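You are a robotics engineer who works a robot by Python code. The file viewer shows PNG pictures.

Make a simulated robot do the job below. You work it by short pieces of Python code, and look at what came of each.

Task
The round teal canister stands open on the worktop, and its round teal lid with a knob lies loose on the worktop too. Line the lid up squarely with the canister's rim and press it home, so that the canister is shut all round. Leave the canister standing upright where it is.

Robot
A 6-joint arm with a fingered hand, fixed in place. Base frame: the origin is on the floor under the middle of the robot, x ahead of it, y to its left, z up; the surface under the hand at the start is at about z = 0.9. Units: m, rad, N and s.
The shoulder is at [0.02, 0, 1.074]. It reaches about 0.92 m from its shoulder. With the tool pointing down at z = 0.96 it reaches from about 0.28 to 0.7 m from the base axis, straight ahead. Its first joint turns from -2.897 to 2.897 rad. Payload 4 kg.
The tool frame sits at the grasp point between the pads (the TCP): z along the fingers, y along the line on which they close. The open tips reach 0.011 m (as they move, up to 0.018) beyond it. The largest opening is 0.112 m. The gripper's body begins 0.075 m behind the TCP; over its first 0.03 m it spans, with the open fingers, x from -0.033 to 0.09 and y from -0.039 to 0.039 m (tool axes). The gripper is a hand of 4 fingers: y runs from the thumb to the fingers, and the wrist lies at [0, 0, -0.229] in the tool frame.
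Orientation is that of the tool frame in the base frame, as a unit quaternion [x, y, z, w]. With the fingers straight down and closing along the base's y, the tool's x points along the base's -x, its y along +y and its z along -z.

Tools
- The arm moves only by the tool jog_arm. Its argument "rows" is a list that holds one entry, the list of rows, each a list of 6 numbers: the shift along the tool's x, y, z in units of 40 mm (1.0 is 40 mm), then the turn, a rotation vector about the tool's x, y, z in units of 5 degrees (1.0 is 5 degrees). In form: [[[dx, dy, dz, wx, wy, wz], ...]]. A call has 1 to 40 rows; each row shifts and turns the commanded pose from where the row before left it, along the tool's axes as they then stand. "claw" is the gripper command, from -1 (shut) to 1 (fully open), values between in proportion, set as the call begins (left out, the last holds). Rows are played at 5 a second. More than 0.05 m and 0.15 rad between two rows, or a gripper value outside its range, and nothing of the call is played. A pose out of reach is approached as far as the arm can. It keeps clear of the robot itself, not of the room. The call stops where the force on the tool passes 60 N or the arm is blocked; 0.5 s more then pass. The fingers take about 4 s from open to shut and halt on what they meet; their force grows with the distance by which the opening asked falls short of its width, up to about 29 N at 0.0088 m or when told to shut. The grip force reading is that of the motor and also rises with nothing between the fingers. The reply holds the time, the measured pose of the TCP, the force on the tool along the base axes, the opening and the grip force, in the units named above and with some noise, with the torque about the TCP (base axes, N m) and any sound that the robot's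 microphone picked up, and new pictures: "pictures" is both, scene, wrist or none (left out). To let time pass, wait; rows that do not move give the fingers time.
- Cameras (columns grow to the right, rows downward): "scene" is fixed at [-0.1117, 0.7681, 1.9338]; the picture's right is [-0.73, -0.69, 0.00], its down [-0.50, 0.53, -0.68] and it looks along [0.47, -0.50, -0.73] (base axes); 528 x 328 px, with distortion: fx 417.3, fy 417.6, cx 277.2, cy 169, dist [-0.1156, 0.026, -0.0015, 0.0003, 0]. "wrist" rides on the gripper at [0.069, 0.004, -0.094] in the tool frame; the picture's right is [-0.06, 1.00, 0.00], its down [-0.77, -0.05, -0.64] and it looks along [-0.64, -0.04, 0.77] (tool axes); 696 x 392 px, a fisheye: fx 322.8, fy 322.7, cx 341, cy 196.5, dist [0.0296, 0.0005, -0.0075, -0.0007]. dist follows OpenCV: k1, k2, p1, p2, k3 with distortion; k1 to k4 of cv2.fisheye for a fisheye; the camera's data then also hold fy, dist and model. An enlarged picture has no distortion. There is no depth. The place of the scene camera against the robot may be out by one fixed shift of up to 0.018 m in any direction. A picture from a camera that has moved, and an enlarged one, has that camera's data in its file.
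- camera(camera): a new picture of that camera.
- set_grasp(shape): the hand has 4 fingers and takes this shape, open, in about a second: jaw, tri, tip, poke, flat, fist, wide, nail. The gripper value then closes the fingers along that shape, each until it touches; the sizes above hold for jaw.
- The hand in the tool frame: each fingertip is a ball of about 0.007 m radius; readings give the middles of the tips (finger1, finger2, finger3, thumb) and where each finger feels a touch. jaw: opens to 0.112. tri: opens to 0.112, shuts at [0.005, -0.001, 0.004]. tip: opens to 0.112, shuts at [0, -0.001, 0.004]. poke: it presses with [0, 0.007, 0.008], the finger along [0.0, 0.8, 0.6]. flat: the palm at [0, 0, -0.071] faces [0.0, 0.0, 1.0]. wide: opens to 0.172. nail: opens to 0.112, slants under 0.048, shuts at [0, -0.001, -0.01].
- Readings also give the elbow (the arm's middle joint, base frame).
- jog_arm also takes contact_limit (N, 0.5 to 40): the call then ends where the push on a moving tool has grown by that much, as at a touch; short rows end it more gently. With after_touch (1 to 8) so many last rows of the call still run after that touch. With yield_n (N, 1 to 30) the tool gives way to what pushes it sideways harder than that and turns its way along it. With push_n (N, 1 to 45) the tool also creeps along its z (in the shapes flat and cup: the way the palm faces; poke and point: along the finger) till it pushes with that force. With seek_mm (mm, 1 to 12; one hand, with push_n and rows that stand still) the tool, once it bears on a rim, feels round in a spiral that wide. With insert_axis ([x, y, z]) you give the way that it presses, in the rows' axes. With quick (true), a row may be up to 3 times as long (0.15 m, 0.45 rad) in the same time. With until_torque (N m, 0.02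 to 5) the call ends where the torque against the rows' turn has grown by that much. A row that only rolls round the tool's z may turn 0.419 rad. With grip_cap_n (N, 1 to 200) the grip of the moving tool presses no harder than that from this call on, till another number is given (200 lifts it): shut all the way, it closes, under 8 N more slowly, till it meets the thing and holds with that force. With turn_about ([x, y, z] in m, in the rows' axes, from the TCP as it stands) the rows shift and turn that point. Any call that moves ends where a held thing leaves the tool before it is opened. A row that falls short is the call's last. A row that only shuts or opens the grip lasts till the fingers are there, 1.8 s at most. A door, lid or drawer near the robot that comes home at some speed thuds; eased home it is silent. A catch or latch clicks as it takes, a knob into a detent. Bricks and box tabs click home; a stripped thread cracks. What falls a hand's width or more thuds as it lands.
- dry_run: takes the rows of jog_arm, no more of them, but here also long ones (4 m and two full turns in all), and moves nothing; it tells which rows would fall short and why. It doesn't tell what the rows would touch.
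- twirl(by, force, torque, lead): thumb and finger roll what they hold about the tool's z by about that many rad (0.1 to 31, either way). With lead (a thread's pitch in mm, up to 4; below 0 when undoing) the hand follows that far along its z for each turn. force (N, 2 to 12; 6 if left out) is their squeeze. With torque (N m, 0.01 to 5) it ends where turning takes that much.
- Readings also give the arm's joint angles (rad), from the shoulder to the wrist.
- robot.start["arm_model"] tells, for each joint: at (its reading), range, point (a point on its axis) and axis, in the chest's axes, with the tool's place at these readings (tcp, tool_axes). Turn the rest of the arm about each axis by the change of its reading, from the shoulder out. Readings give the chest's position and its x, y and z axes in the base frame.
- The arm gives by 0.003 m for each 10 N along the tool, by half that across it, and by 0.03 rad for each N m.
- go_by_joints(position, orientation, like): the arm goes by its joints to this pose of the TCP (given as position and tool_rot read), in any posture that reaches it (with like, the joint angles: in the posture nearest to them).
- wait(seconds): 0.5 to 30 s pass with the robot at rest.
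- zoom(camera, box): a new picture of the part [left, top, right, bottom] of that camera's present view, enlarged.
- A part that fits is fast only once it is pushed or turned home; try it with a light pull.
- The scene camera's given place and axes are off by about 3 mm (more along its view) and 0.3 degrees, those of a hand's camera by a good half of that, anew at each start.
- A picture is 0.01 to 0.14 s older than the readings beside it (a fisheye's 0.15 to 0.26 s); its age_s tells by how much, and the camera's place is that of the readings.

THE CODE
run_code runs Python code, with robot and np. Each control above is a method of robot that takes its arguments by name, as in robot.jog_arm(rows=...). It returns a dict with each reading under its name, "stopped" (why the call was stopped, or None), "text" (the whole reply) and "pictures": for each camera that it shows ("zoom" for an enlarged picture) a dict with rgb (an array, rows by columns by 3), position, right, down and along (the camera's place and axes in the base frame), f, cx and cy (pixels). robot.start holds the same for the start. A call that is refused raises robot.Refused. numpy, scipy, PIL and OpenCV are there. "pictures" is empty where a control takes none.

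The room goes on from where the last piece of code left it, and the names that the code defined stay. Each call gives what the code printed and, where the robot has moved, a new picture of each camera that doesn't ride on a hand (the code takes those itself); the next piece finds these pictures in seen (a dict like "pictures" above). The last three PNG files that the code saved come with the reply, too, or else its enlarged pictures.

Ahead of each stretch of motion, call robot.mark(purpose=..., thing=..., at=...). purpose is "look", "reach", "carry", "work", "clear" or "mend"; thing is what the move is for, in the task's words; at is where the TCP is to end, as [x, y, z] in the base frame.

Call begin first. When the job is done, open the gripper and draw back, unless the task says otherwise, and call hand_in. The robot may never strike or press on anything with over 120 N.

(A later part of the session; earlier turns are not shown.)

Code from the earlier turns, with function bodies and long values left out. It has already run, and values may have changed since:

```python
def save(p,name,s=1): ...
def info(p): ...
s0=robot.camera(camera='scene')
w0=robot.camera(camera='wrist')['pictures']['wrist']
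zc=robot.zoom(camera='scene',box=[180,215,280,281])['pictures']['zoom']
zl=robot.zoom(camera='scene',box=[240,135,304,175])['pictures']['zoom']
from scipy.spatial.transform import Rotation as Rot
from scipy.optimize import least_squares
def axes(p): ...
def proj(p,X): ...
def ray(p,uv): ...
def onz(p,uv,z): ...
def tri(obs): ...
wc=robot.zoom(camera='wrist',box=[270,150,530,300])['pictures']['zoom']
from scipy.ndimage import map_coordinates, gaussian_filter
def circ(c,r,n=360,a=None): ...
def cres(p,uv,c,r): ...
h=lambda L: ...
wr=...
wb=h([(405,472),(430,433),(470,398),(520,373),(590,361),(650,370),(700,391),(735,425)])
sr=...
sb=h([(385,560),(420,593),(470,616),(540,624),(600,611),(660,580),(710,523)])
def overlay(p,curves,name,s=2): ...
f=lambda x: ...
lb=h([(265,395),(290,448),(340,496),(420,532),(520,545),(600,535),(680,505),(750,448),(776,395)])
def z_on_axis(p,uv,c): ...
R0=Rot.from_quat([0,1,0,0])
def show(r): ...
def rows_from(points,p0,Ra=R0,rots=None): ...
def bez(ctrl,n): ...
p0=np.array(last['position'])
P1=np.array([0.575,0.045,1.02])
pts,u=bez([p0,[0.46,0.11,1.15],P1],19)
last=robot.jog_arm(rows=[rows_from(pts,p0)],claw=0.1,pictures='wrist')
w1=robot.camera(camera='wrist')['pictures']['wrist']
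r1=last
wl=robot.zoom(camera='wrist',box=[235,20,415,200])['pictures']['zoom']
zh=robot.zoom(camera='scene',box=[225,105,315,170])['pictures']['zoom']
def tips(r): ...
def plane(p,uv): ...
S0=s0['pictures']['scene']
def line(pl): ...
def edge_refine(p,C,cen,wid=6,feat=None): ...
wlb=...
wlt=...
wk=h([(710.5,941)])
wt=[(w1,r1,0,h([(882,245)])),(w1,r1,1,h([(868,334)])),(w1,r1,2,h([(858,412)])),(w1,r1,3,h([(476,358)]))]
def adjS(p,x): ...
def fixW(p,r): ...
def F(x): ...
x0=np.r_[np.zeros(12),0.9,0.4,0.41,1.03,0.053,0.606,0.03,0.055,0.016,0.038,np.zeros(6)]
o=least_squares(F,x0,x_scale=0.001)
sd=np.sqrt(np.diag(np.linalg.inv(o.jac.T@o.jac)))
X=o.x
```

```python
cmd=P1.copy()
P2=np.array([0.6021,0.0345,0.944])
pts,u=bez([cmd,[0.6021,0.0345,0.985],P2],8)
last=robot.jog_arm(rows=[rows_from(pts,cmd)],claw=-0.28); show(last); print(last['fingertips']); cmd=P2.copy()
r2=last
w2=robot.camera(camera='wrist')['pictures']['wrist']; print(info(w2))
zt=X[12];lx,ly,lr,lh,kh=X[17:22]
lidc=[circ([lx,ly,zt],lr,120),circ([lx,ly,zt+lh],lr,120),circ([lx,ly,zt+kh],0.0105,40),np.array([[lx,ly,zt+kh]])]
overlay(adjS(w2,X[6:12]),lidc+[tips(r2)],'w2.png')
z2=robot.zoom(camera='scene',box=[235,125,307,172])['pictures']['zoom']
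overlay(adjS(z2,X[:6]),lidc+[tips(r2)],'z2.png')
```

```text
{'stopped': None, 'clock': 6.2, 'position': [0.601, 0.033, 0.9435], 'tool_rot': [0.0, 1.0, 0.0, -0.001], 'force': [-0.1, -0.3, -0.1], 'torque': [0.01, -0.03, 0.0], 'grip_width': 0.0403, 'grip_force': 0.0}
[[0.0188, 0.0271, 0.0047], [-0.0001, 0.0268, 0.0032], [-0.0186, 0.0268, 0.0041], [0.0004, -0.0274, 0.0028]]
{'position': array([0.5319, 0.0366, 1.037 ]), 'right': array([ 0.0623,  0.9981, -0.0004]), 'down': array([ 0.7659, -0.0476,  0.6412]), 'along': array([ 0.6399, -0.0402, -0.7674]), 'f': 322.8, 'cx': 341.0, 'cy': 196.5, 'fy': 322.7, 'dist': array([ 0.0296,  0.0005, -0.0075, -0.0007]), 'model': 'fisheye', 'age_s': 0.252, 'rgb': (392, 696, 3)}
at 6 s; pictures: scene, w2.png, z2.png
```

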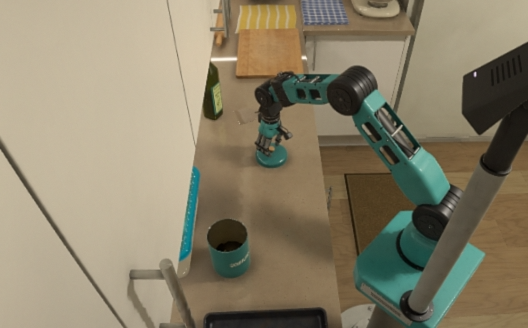

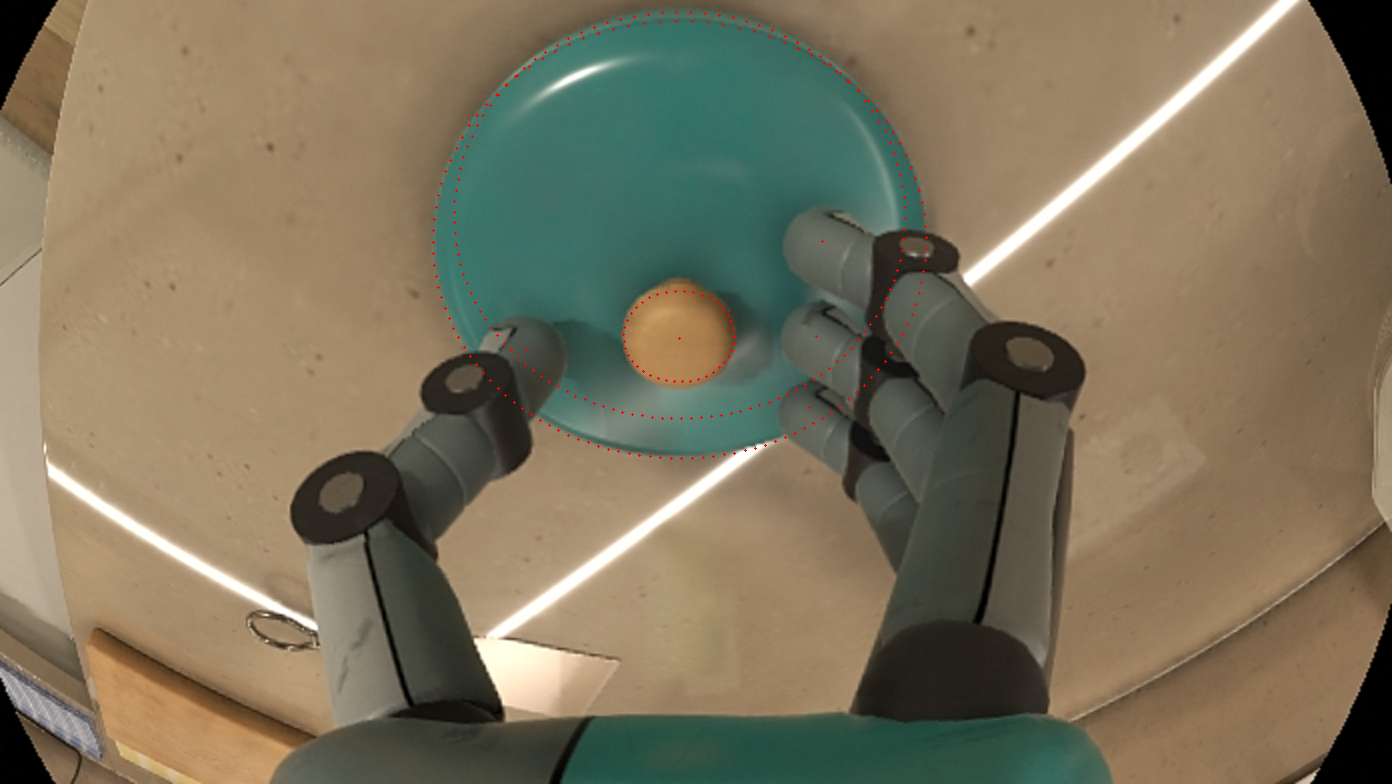

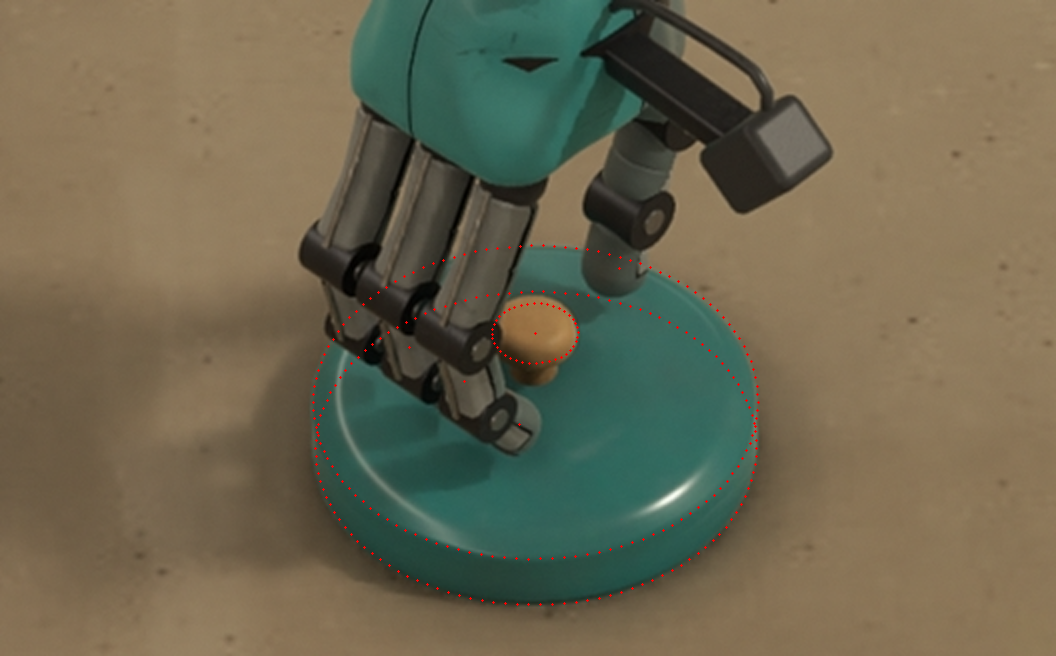

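```python
Z=[0.0]*6
rows=rows_from([[0.001,0.0013,-0.0063]],[0,0,0])+[Z]*7
last=robot.jog_arm(rows=[rows],claw=-1,grip_cap_n=20); print(last['text'])
r3=last
w3=robot.camera(camera='wrist')['pictures']['wrist']; print(info(w3))
overlay(adjS(w3,X[6:12]),lidc+[tips(r3)],'w2.png')
z3=robot.zoom(camera='scene',box=[235,125,307,172])['pictures']['zoom']
overlay(adjS(z3,X[:6]),lidc+[tips(r3)],'z2.png')
```

```text
clock: 8.3
position: [0.6035, 0.0363, 0.9386]
tool_rot: [0.0, 1.0, 0.001, -0.001]
force: [0.9, 1.3, 4.1]
mean force: [-0.13, 1.04, 3.32]
torque: [0.03, 0.05, -0.03]
grip_width: 0.0121
grip_force: 13.7
shape: jaw
fingertips: [[0.0188, 0.0065, 0.0053], [-0.0002, 0.0118, 0.0055], [-0.019, 0.0032, 0.0051], [-0.0001, -0.0224, 0.0039]]
touch: [[0.0184, 0.005, 0.013], -, -, [0.0, -0.0177, 0.0049]]
joint angles: [-0.061, 0.84, 0.0, 1.328, -0.002, 0.976, -1.506]
elbow: [0.33, 0.0194, 1.3064]
joints allow a turn about the tool's z of: [4.363, -1.396]
chest position: [0.0005, 0.0003, 1.0734]
chest axes: [[1.0, 0.0, 0.0001], [0.0, 1.0, 0.0], [-0.0001, 0.0, 1.0]]
{'position': array([0.533 , 0.0404, 1.0329]), 'right': array([0.0647, 0.9979, 0.0021]), 'down': array([ 0.7657, -0.051 ,  0.6411]), 'along': array([ 0.6398, -0.04  , -0.7675]), 'f': 322.8, 'cx': 341.0, 'cy': 196.5, 'fy': 322.7, 'dist': array([ 0.0296,  0.0005, -0.0075, -0.0007]), 'model': 'fisheye', 'age_s': 0.238, 'rgb': (392, 696, 3)}
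at 8 s; pictures: scene, w2.png, z2.png
```

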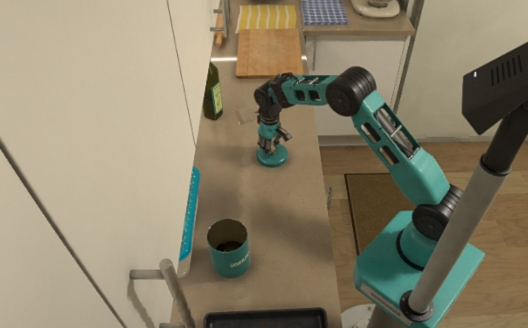

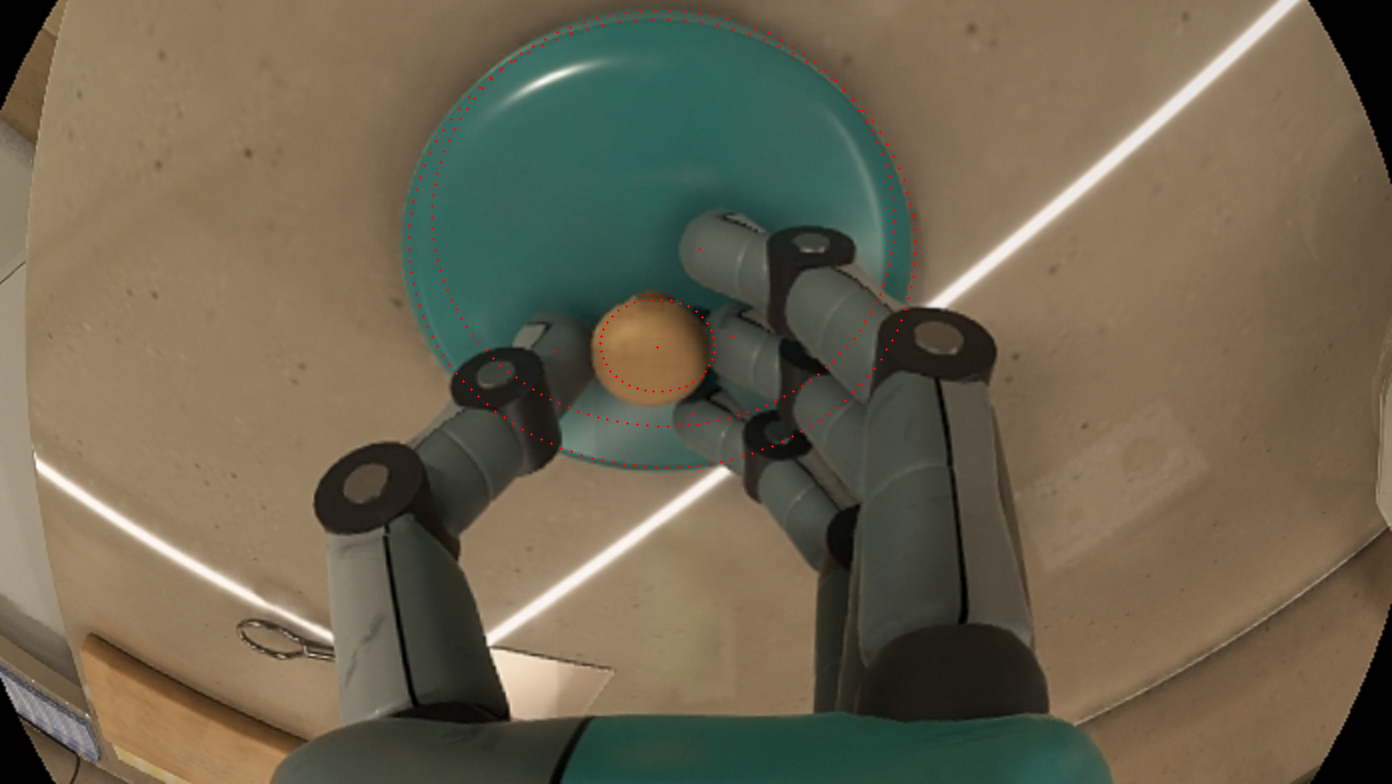

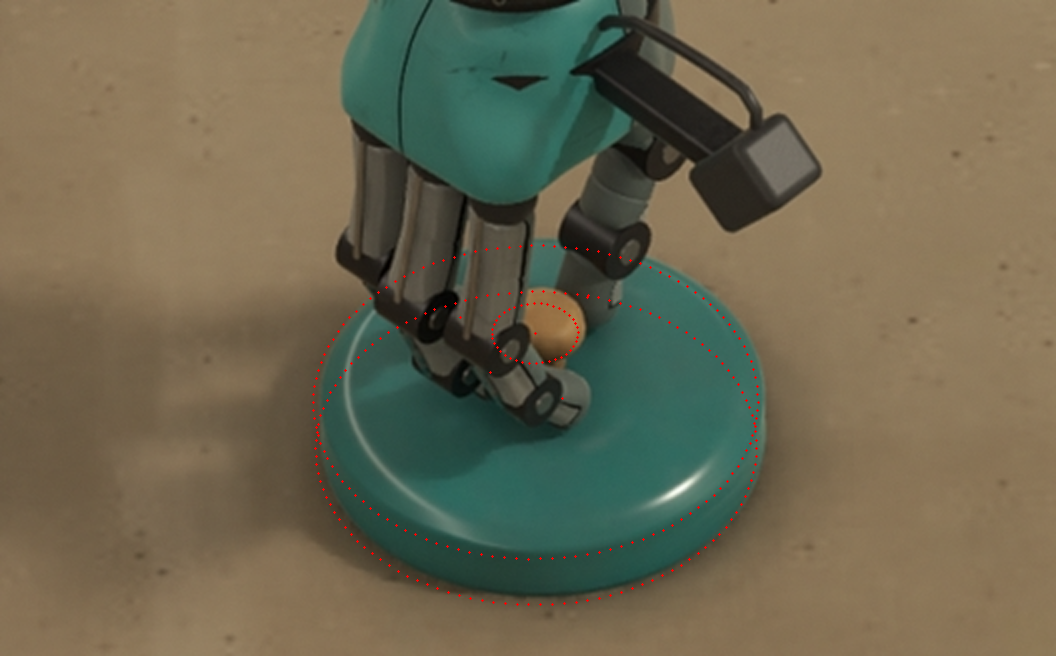

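```python
robot.mark(purpose='carry',thing='round teal lid with a knob',at=[0.396,0.417,1.075])
rows=rows_from([[0,0,0.002],[0,0,0.007],[0,0,0.015],[0,0.001,0.025],[-0.001,0.002,0.035]],[0,0,0])
last=robot.jog_arm(rows=[rows]); print(last['text'])
r4=last
w4=robot.camera(camera='wrist')['pictures']['wrist']; save(w4,'w.png',2)
z4=robot.zoom(camera='scene',box=[235,120,307,167])['pictures']['zoom']; save(z4,'z.png',2)
```

```text
clock: 9.8
position: [0.6033, 0.0384, 0.9721]
tool_rot: [0.0, 1.0, 0.0, 0.0]
force: [-0.9, -0.7, -1.0]
torque: [-0.03, 0.0, -0.04]
grip_width: 0.0071
grip_force: 20.1
shape: jaw
fingertips: [[0.0187, -0.0049, 0.0003], [0.0, 0.0146, 0.006], [-0.0193, -0.0091, -0.0005], [0.0006, -0.0121, 0.0009]]
touch: [-, [0.0007, 0.0127, 0.0058], -, [0.0002, -0.0097, 0.0021]]
joint angles: [-0.066, 0.798, 0.0, 1.295, 0.0, 1.051, -1.504]
elbow: [0.3225, 0.0182, 1.3194]
joints allow a turn about the tool's z of: [4.363, -1.396]
chest position: [0.0006, 0.0003, 1.0734]
chest axes: [[1.0, 0.0, 0.0], [0.0, 1.0, 0.0], [0.0, 0.0, 1.0]]
at 10 s; pictures: scene, w.png, z.png
```

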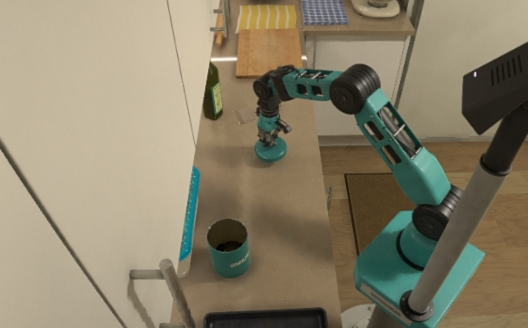

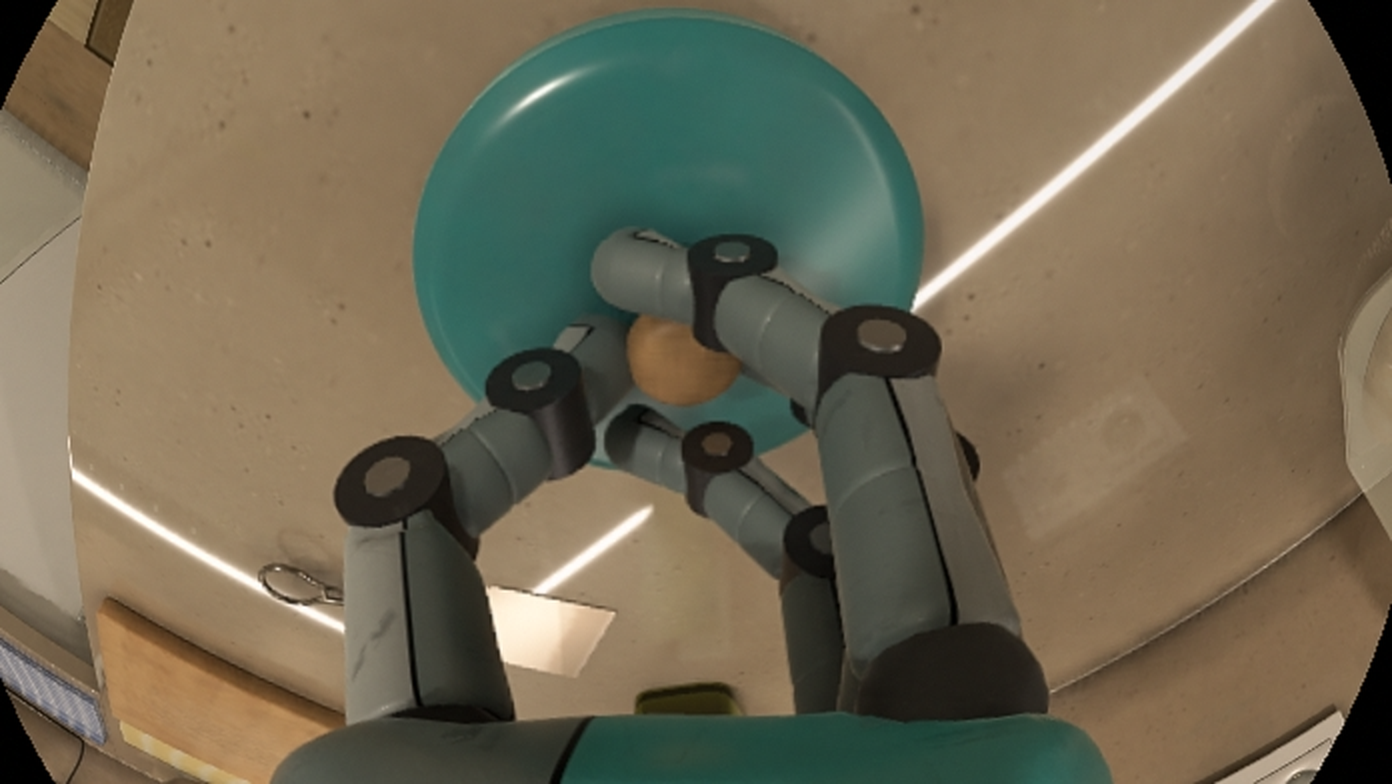

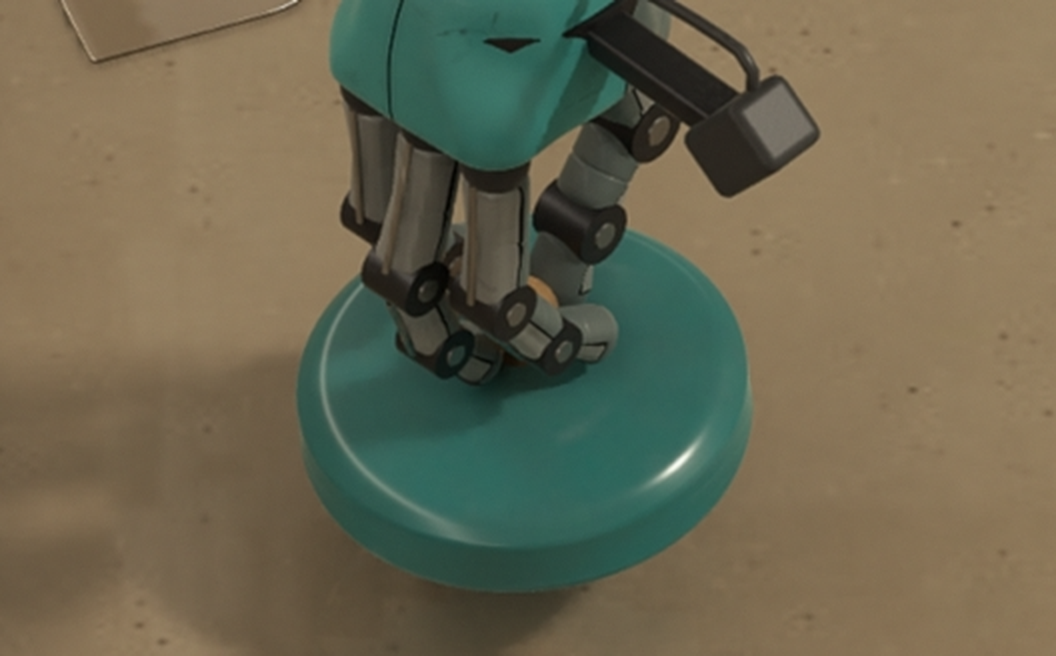

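```python
from scipy.spatial import ConvexHull
def tealf(img):
    img=img.astype(float); return (img[...,1]-img[...,0])/(img[...,1]+img[...,0]+10)
def lid_pts(c,tilt,prof=None,n=180):
    prof=prof or PROF
    R=Rot.from_rotvec([tilt[0],tilt[1],0]); return np.vstack([R.apply(circ([0,0,hh],rr,n)) for rr,hh in prof])+c
PROF=[(0.0548,0),(0.0548,0.0158),(0.0538,0.0180),(0.0515,0.0197),(0.048,0.0208)]
def hull_d(p,P,uv):
    H=ConvexHull(proj(p,P)); return (uv@H.equations[:,:2].T+H.equations[:,2]).max(1)
def sil(p,P,wid=10,step=4):
    # teal-to-worktop edges near the projected outline of P
    img=np.asarray(p['rgb']).astype(float); T=gaussian_filter(tealf(img),0.7)
    U=proj(p,P); V=U[ConvexHull(U).vertices]; V=np.vstack([V,V[:1]])
    s=np.r_[0,np.cumsum(np.linalg.norm(np.diff(V,axis=0),axis=1))]; ss=np.arange(0,s[-1],step)
    Q=np.c_[np.interp(ss,s,V[:,0]),np.interp(ss,s,V[:,1])]; Tn=np.roll(Q,-1,0)-np.roll(Q,1,0); N=np.c_[Tn[:,1],-Tn[:,0]]; N/=np.linalg.norm(N,axis=1)[:,None]
    out=[]; t=np.arange(-wid-5,wid+5.01,0.25)
    for q,n in zip(Q,N):
        L=q+t[:,None]*n
        v=map_coordinates(T,[L[:,1],L[:,0]],order=1,mode='nearest')
        th=-0.035
        idx=[i for i in range(20,len(t)-21) if v[i]>th>=v[i+1] and v[i-20:i].max()>0.06 and v[i+8:i+16].max()<-0.055]
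        if len(idx)==1:
            i=idx[0]; e=q+n*(t[i]+0.25*(v[i]-th)/(v[i]-v[i+1]))
            if 2<e[0]<img.shape[1]-3 and 2<e[1]<img.shape[0]-3: out.append(e)
    return np.array(out)
def fit_lid(views,x0,wids=(25,8,4),verbose=True):
    x=np.array(x0,float)
    for wd in wids:
        E=[sil(p,lid_pts(x[:3],x[3:5]),wd) for p in views]
        sc=[np.linalg.norm(p['position']-x[:3])/p['f']/0.0003 for p in views]
        o=least_squares(lambda x:np.concatenate([hull_d(p,lid_pts(x[:3],x[3:5]),e)*k for p,e,k in zip(views,E,sc) if len(e)]),x,x_scale=[.001]*3+[.01]*2,loss='soft_l1',diff_step=None)
        x=o.x
    if verbose: print('lid',x[:3],'tilt deg',np.degrees(x[3:]),'rms mm',0.3*np.sqrt(np.mean(o.fun**2)),'mean',0.3*o.fun.mean(),[len(e) for e in E])
    return x,E
S=lambda p:adjS(p,X[:6]); W=lambda p:adjS(p,X[6:12])
fit_lid([S(zl),W(wl)],[lx,ly,zt,0,0],(5,3))
fit_lid([S(z2),W(w2)],[lx,ly,zt,0,0],(5,3))
fit_lid([S(z3),W(w3)],[lx,ly,zt,0,0])
x4,E=fit_lid([S(z4),W(w4)],[0.603,0.034,0.934,-0.15,0])
def lidcurves(x): 
    R=Rot.from_rotvec([x[3],x[4],0]); return [lid_pts(x[:3],x[3:5],PROF[:2],120),lid_pts(x[:3],x[3:5],[(0.0105,0.0384)],40)]
overlay(S(z4),lidcurves(x4),'z.png'); overlay(W(w4),lidcurves(x4),'w.png')
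```

```text
lid [0.6018 0.0341 0.8992] tilt deg [-0.396  -0.6471] rms mm 0.37226492397134753 mean 0.1580028322441197 [178, 392]
lid [0.6007 0.0343 0.8999] tilt deg [-1.206   0.4735] rms mm 0.3593643100455922 mean 0.07704244672345574 [103, 136]
lid [0.6008 0.033  0.9017] tilt deg [-0.7147 -0.2896] rms mm 0.37457828359172307 mean 0.175991680654917 [130, 140]
lid [0.6021 0.0379 0.9349] tilt deg [-6.362  -1.9027] rms mm 0.5170659451666082 mean 0.159614731775352 [117, 135]
at 10 s; pictures: z.png, w.png
```

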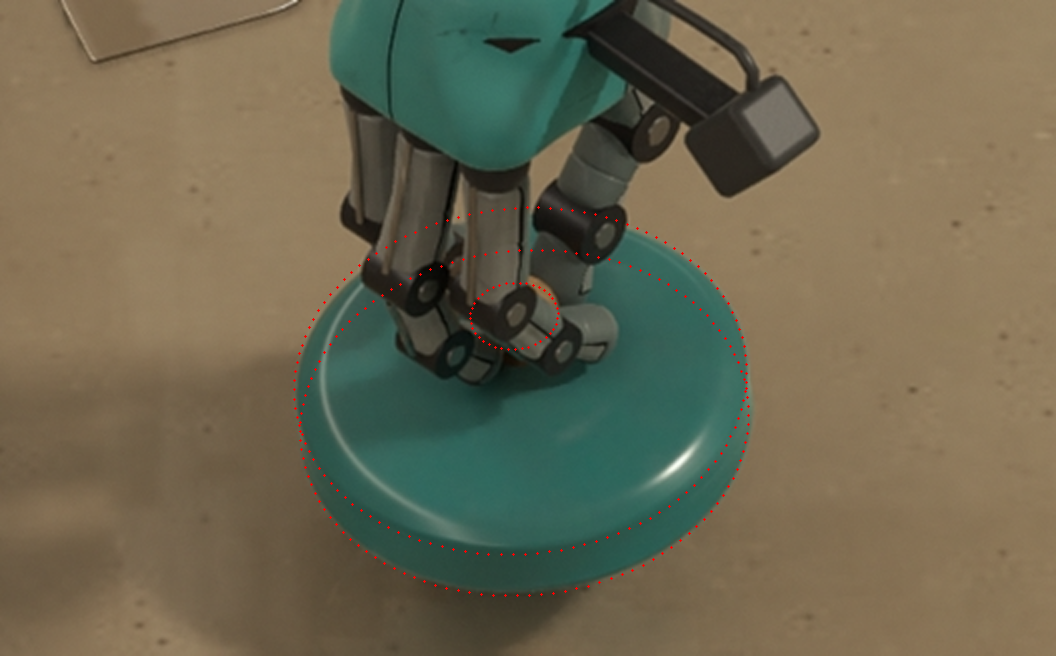

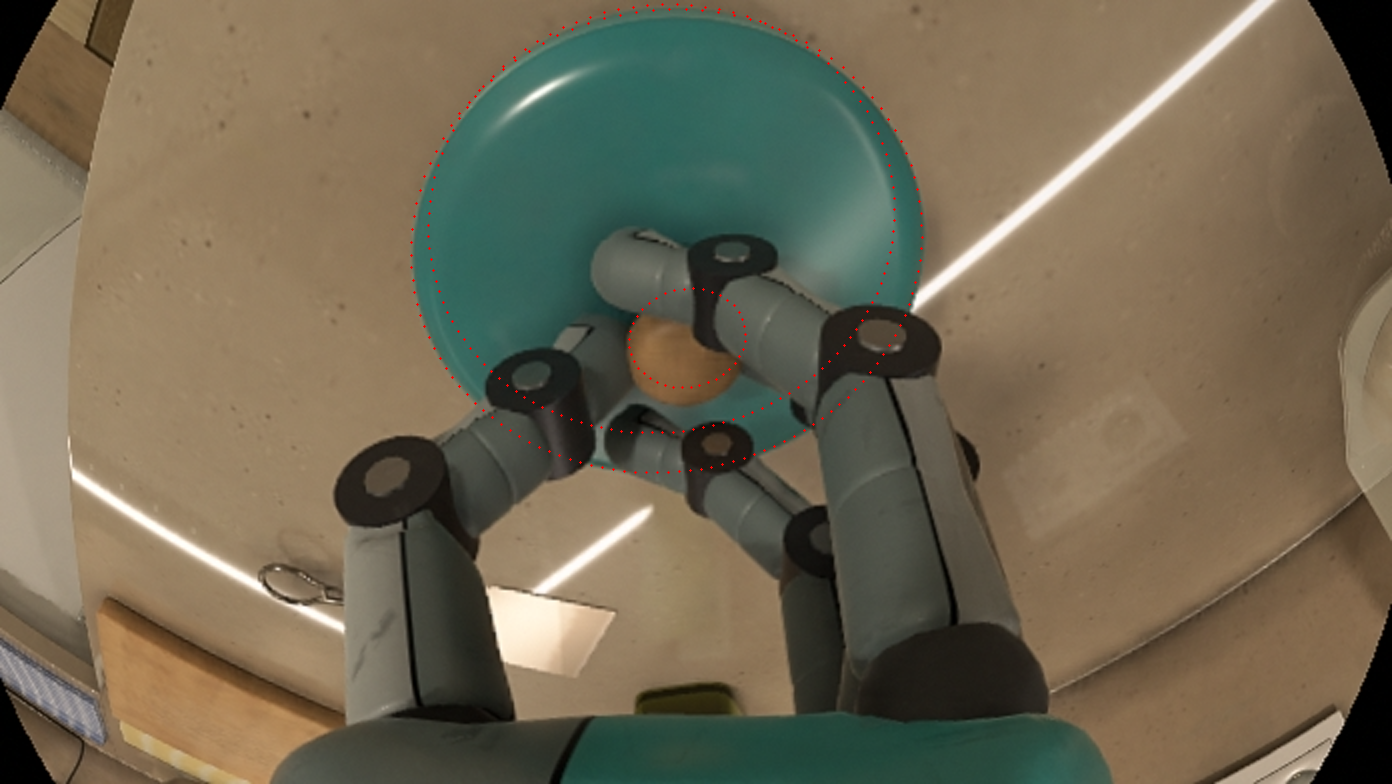

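```python
def outline(p,P,step):
    U=proj(p,P); V=U[ConvexHull(U).vertices]; V=np.vstack([V,V[:1]])
    s=np.r_[0,np.cumsum(np.linalg.norm(np.diff(V,axis=0),axis=1))]; ss=np.linspace(0,s[-1],int(s[-1]/step),endpoint=False)
    Q=np.c_[np.interp(ss,s,V[:,0]),np.interp(ss,s,V[:,1])]; Tn=np.roll(Q,-1,0)-np.roll(Q,1,0); N=np.c_[Tn[:,1],-Tn[:,0]]
    return Q,N/np.linalg.norm(N,axis=1)[:,None]
def edges(p,P,wid,kind,step=4):
    img=np.asarray(p['rgb']).astype(float); T=gaussian_filter(tealf(img),0.7); Rr=gaussian_filter(img[...,0],0.6)
    Q,N=outline(p,P,step); out=[]; t=np.arange(-wid-8,wid+8.01,0.25)
    for q,n in zip(Q,N):
        L=q+t[:,None]*n
        v=map_coordinates(T,[L[:,1],L[:,0]],order=1,mode='nearest'); r=map_coordinates(Rr,[L[:,1],L[:,0]],order=1,mode='nearest')
        g=np.gradient(gaussian_filter(r,2))*(1 if kind=='lid' else -1); i=32+np.argmax(g[32:-32])
        if i in(32,len(t)-33) or g[i]<1.2: continue
        if kind=='lid': ok=v[i-28:i].max()>0.08 and v[i+10:i+18].max()<-0.05 and r[i+6:i+18].min()>60
        else: ok=v[i-20:i-10].max()<-0.09 and v[i+10:i+20].min()>0.09 
        e=L[i]
        if ok and 3<e[0]<img.shape[1]-4 and 3<e[1]<img.shape[0]-4: out.append(e)
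    return np.array(out).reshape(-1,2)
def mkprof(q):
    r,h1,dr,dh,kr,kh,ka,kb=q
    a=np.linspace(0,np.pi/2,7); b=np.linspace(-np.pi/2,np.pi/2,9)
    return [(r,0)]+[(r-dr*(1-np.cos(t)),h1+dh*np.sin(t)) for t in a],[(kr-ka*(1-np.cos(t)),kh+kb*np.sin(t)) for t in b]
q0=np.array([0.0548,0.0155,0.007,0.005,0.0105,0.0384,0.004,0.0045]); q=q0.copy()
views=[S(zl),W(wl),S(zh)]; cs=np.tile([lx,ly],(3,1))
for wd in (4,2.5):
    PR,KP=mkprof(q)
    E=[(edges(p,lid_pts([*c,zt],[0,0],PR),wd,'lid'),edges(p,lid_pts([*c,zt],[0,0],KP,60),wd,'knob',2)) for p,c in zip(views,cs)]
    def f(y):
        PR,KP=mkprof(y[:8]); r=[(y[:8]-q0)/0.001]
        for p,(e,k),c in zip(views,E,y[8:].reshape(-1,2)):
            r+= [hull_d(p,lid_pts([*c,zt],[0,0],PR),e)/0.4,hull_d(p,lid_pts([*c,zt],[0,0],KP,60),k)/0.4]
        return np.concatenate(r)
    o=least_squares(f,np.r_[q,cs.ravel()],x_scale=0.001,loss='soft_l1'); q=o.x[:8]; cs=o.x[8:].reshape(-1,2)
    print(q,cs,np.std(o.fun)*0.4,[(len(a),len(b)) for a,b in E])
PROF,KPROF=mkprof(q)
def fit_lid(views,x0,wids=(10,4,2.5),free=0.0005,verbose=True):
    # each view after the first may be shifted a little (reading noise)
    x=np.r_[x0[:5],np.zeros(3*(len(views)-1))]
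    off=lambda x,i: x[:3]+(x[2+3*i:5+3*i] if i else 0)
    for wd in wids:
        E=[(edges(p,lid_pts(off(x,i),x[3:5]),wd,'lid'),edges(p,lid_pts(off(x,i),x[3:5],KPROF,60),wd,'knob',2)) for i,p in enumerate(views)]
        def f(x):
            r=[x[5:]/free]
            for i,(p,(e,k)) in enumerate(zip(views,E)):
                if len(e): r.append(hull_d(p,lid_pts(off(x,i),x[3:5]),e)/0.5)
                if len(k): r.append(hull_d(p,lid_pts(off(x,i),x[3:5],KPROF,60),k)/0.5)
            return np.concatenate(r)
        o=least_squares(f,x,x_scale=[.001]*3+[.01]*2+[.001]*(len(x)-5),loss='soft_l1'); x=o.x
    if verbose: print('lid',x[:3],'tilt',np.degrees(x[3:5]),'off',x[5:],'rms px',0.5*np.std(o.fun),[(len(a),len(b)) for a,b in E])
    return x,E
w4z=robot.zoom(camera='wrist',box=[200,0,470,245])['pictures']['zoom']; print(info(w4z))
z4b=robot.zoom(camera='scene',box=[239,127,303,167])['pictures']['zoom']
for v in ([S(z2),W(w2)],): fit_lid(v,[lx,ly,zt,0,0])
for v in ([S(z4),W(w4)],[W(w4z)],[S(z4b),W(w4z)]): x4b,E=fit_lid(v,x4)
overlay(S(z4b),lidcurves(x4b),'z.png'); overlay(W(w4z),lidcurves(np.r_[x4b[:3]+x4b[5:8],x4b[3:5]]),'w.png')
```

```text
[0.0549 0.0147 0.0134 0.0062 0.0107 0.0386 0.0024 0.0042] [[0.6019 0.0346]
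 [0.6021 0.0341]
 [0.6023 0.0346]] 0.4790337992159523 [(112, 59), (190, 176), (79, 26)]
[0.0548 0.015  0.0125 0.0057 0.0107 0.0387 0.0023 0.0041] [[0.6019 0.0347]
 [0.602  0.0341]
 [0.6022 0.0347]] 0.42491246783211534 [(112, 62), (187, 183), (78, 26)]
{'position': array([0.534 , 0.0428, 1.0665]), 'right': array([0.0631, 0.9981, 0.0004]), 'down': array([ 0.7649, -0.0487,  0.6423]), 'along': array([ 0.641 , -0.0402, -0.7664]), 'f': 689.3, 'cx': 365.4, 'cy': 547.2, 'age_s': 0.239, 'rgb': (696, 696, 3)}
lid [0.6024 0.0345 0.899 ] tilt [-0.0732  0.1416] off [-0.0012 -0.0002  0.0003] rms px 0.5184183521433081 [(73, 31), (93, 52)]
lid [0.6022 0.0372 0.9336] tilt [-4.963   0.2588] off [0.0004 0.001  0.0017] rms px 0.3693110356579419 [(93, 0), (113, 10)]
lid [0.6028 0.0384 0.9357] tilt [-5.0382  0.16  ] off [] rms px 0.739604622404036 [(298, 17)]
lid [0.6013 0.0377 0.9346] tilt [-4.9715  0.2808] off [0.0015 0.0006 0.0011] rms px 0.6663372515440295 [(110, 0), (299, 19)]
at 10 s; pictures: z.png, w.png
```

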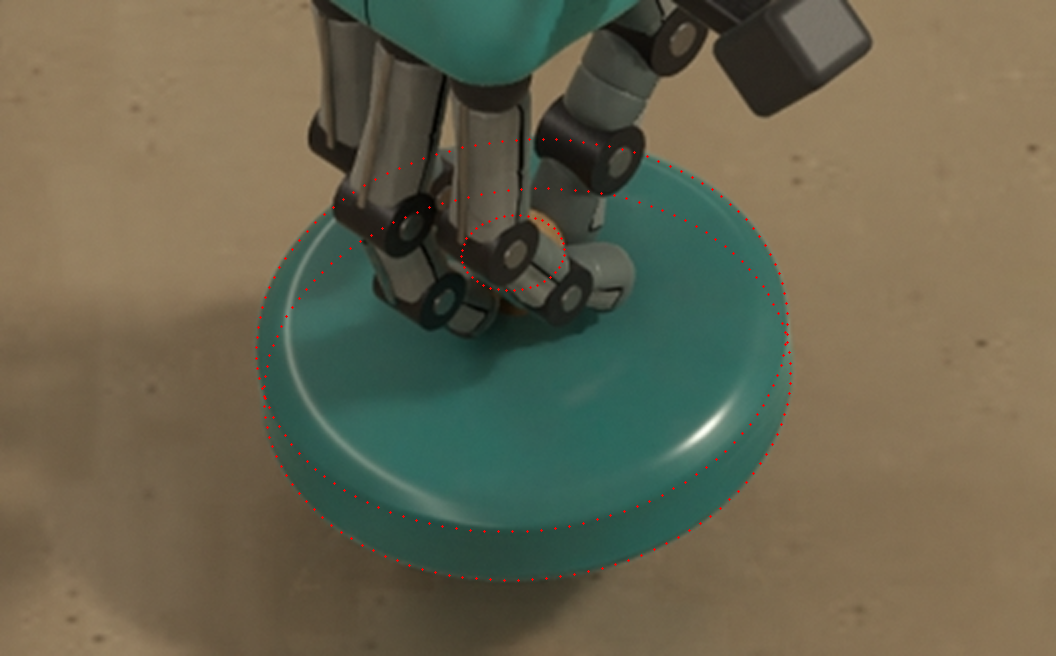

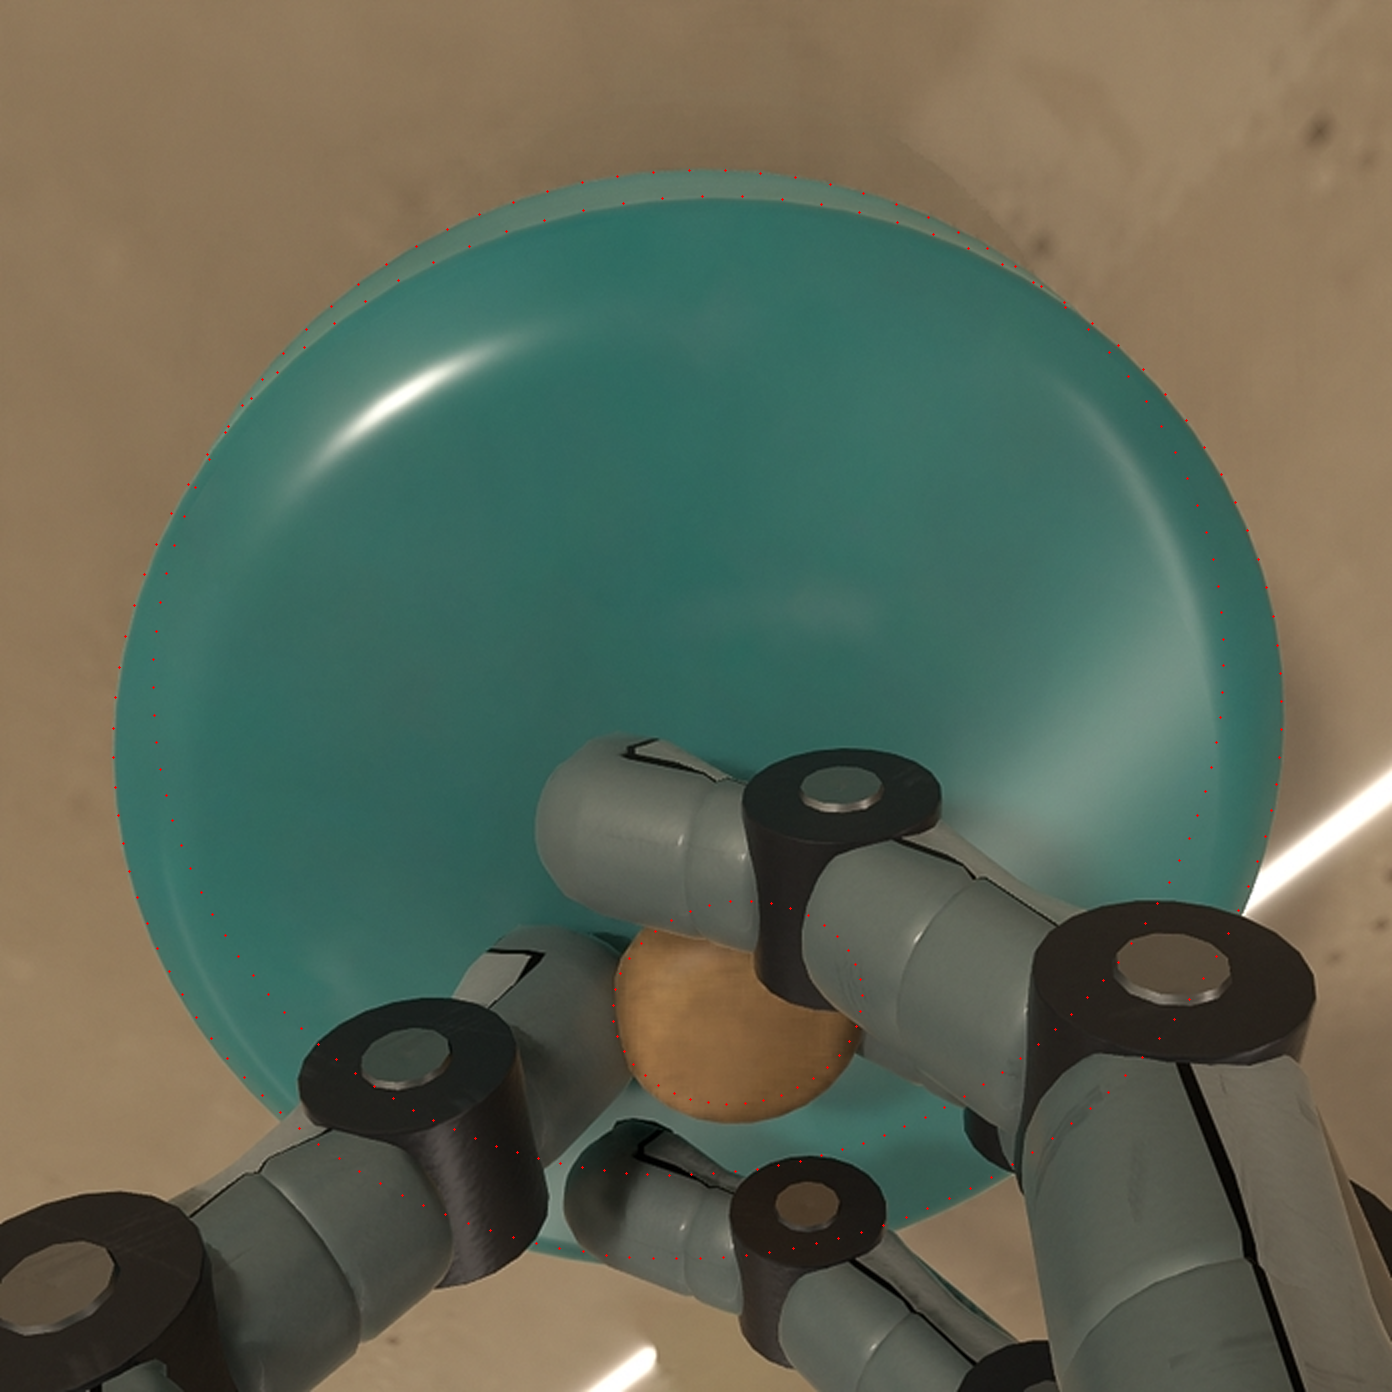

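```python
p0=np.array(last['position'])
R1=Rot.from_rotvec(np.radians([5.0,-0.2,0]))*R0
P5=np.array([0.3965,0.409,1.083])
pts,u=bez([p0,[0.595,0.05,1.10],[0.45,0.32,1.11],P5],22)
near=np.hypot(pts[:,0]-0.396,pts[:,1]-0.4116)<0.125
print('min lid clearance',(pts[near,2]-0.037-1.0333).min(),'max z',pts[:,2].max())
rots=[Rot.from_rotvec(np.radians([5.0,-0.2,0])*min(1,k*1.3))*R0 for k in u]
rows=rows_from(pts,p0,R0,rots)
d=robot.dry_run(rows=[rows])['text']; print(d)
assert 'every row is in reach' in d and (pts[near,2]-0.037-1.0333).min()>0.011
last=robot.jog_arm(rows=[rows]); print(last['text']); r5=last
w5=robot.camera(camera='wrist')['pictures']['wrist']; save(w5,'w5.png',2)
w5z=robot.zoom(camera='wrist',box=[200,0,470,245])['pictures']['zoom']; save(w5z,'w.png',2)
z5=robot.zoom(camera='scene',box=[170,200,290,280])['pictures']['zoom']; save(z5,'z.png',3)
```

```text
min lid clearance 0.012699999999999934 max z 1.095084863129803
every row is in reach
fingertips at the last pose, as now bent (base frame): [[0.377, 0.403, 1.083], [0.396, 0.423, 1.079], [0.415, 0.399, 1.084], [0.396, 0.396, 1.081]]
clock: 14.5
position: [0.3957, 0.4088, 1.0825]
tool_rot: [0.001, 0.999, 0.042, 0.0]
force: [-0.6, -0.2, 0.5]
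torque: [0.01, -0.01, 0.03]
grip_width: 0.0037
grip_force: 20.0
shape: jaw
fingertips: [[0.0189, -0.0083, 0.0009], [0.0, 0.0146, 0.006], [-0.0188, -0.0098, -0.001], [0.0004, -0.0138, 0.0032]]
touch: [-, [-0.0004, 0.0117, 0.0051], -, [-0.0004, -0.0112, 0.0043]]
joint angles: [-0.782, 0.585, 0.0, 1.332, -0.148, 1.162, -0.646]
elbow: [0.1966, 0.1716, 1.3755]
joints allow a turn about the tool's z of: [3.665, -2.269]
chest position: [0.0006, 0.0003, 1.0734]
chest axes: [[1.0, 0.0, 0.0], [0.0, 1.0, 0.0], [0.0, 0.0, 1.0]]
at 15 s; pictures: scene, w5.png, w.png, z.png
```

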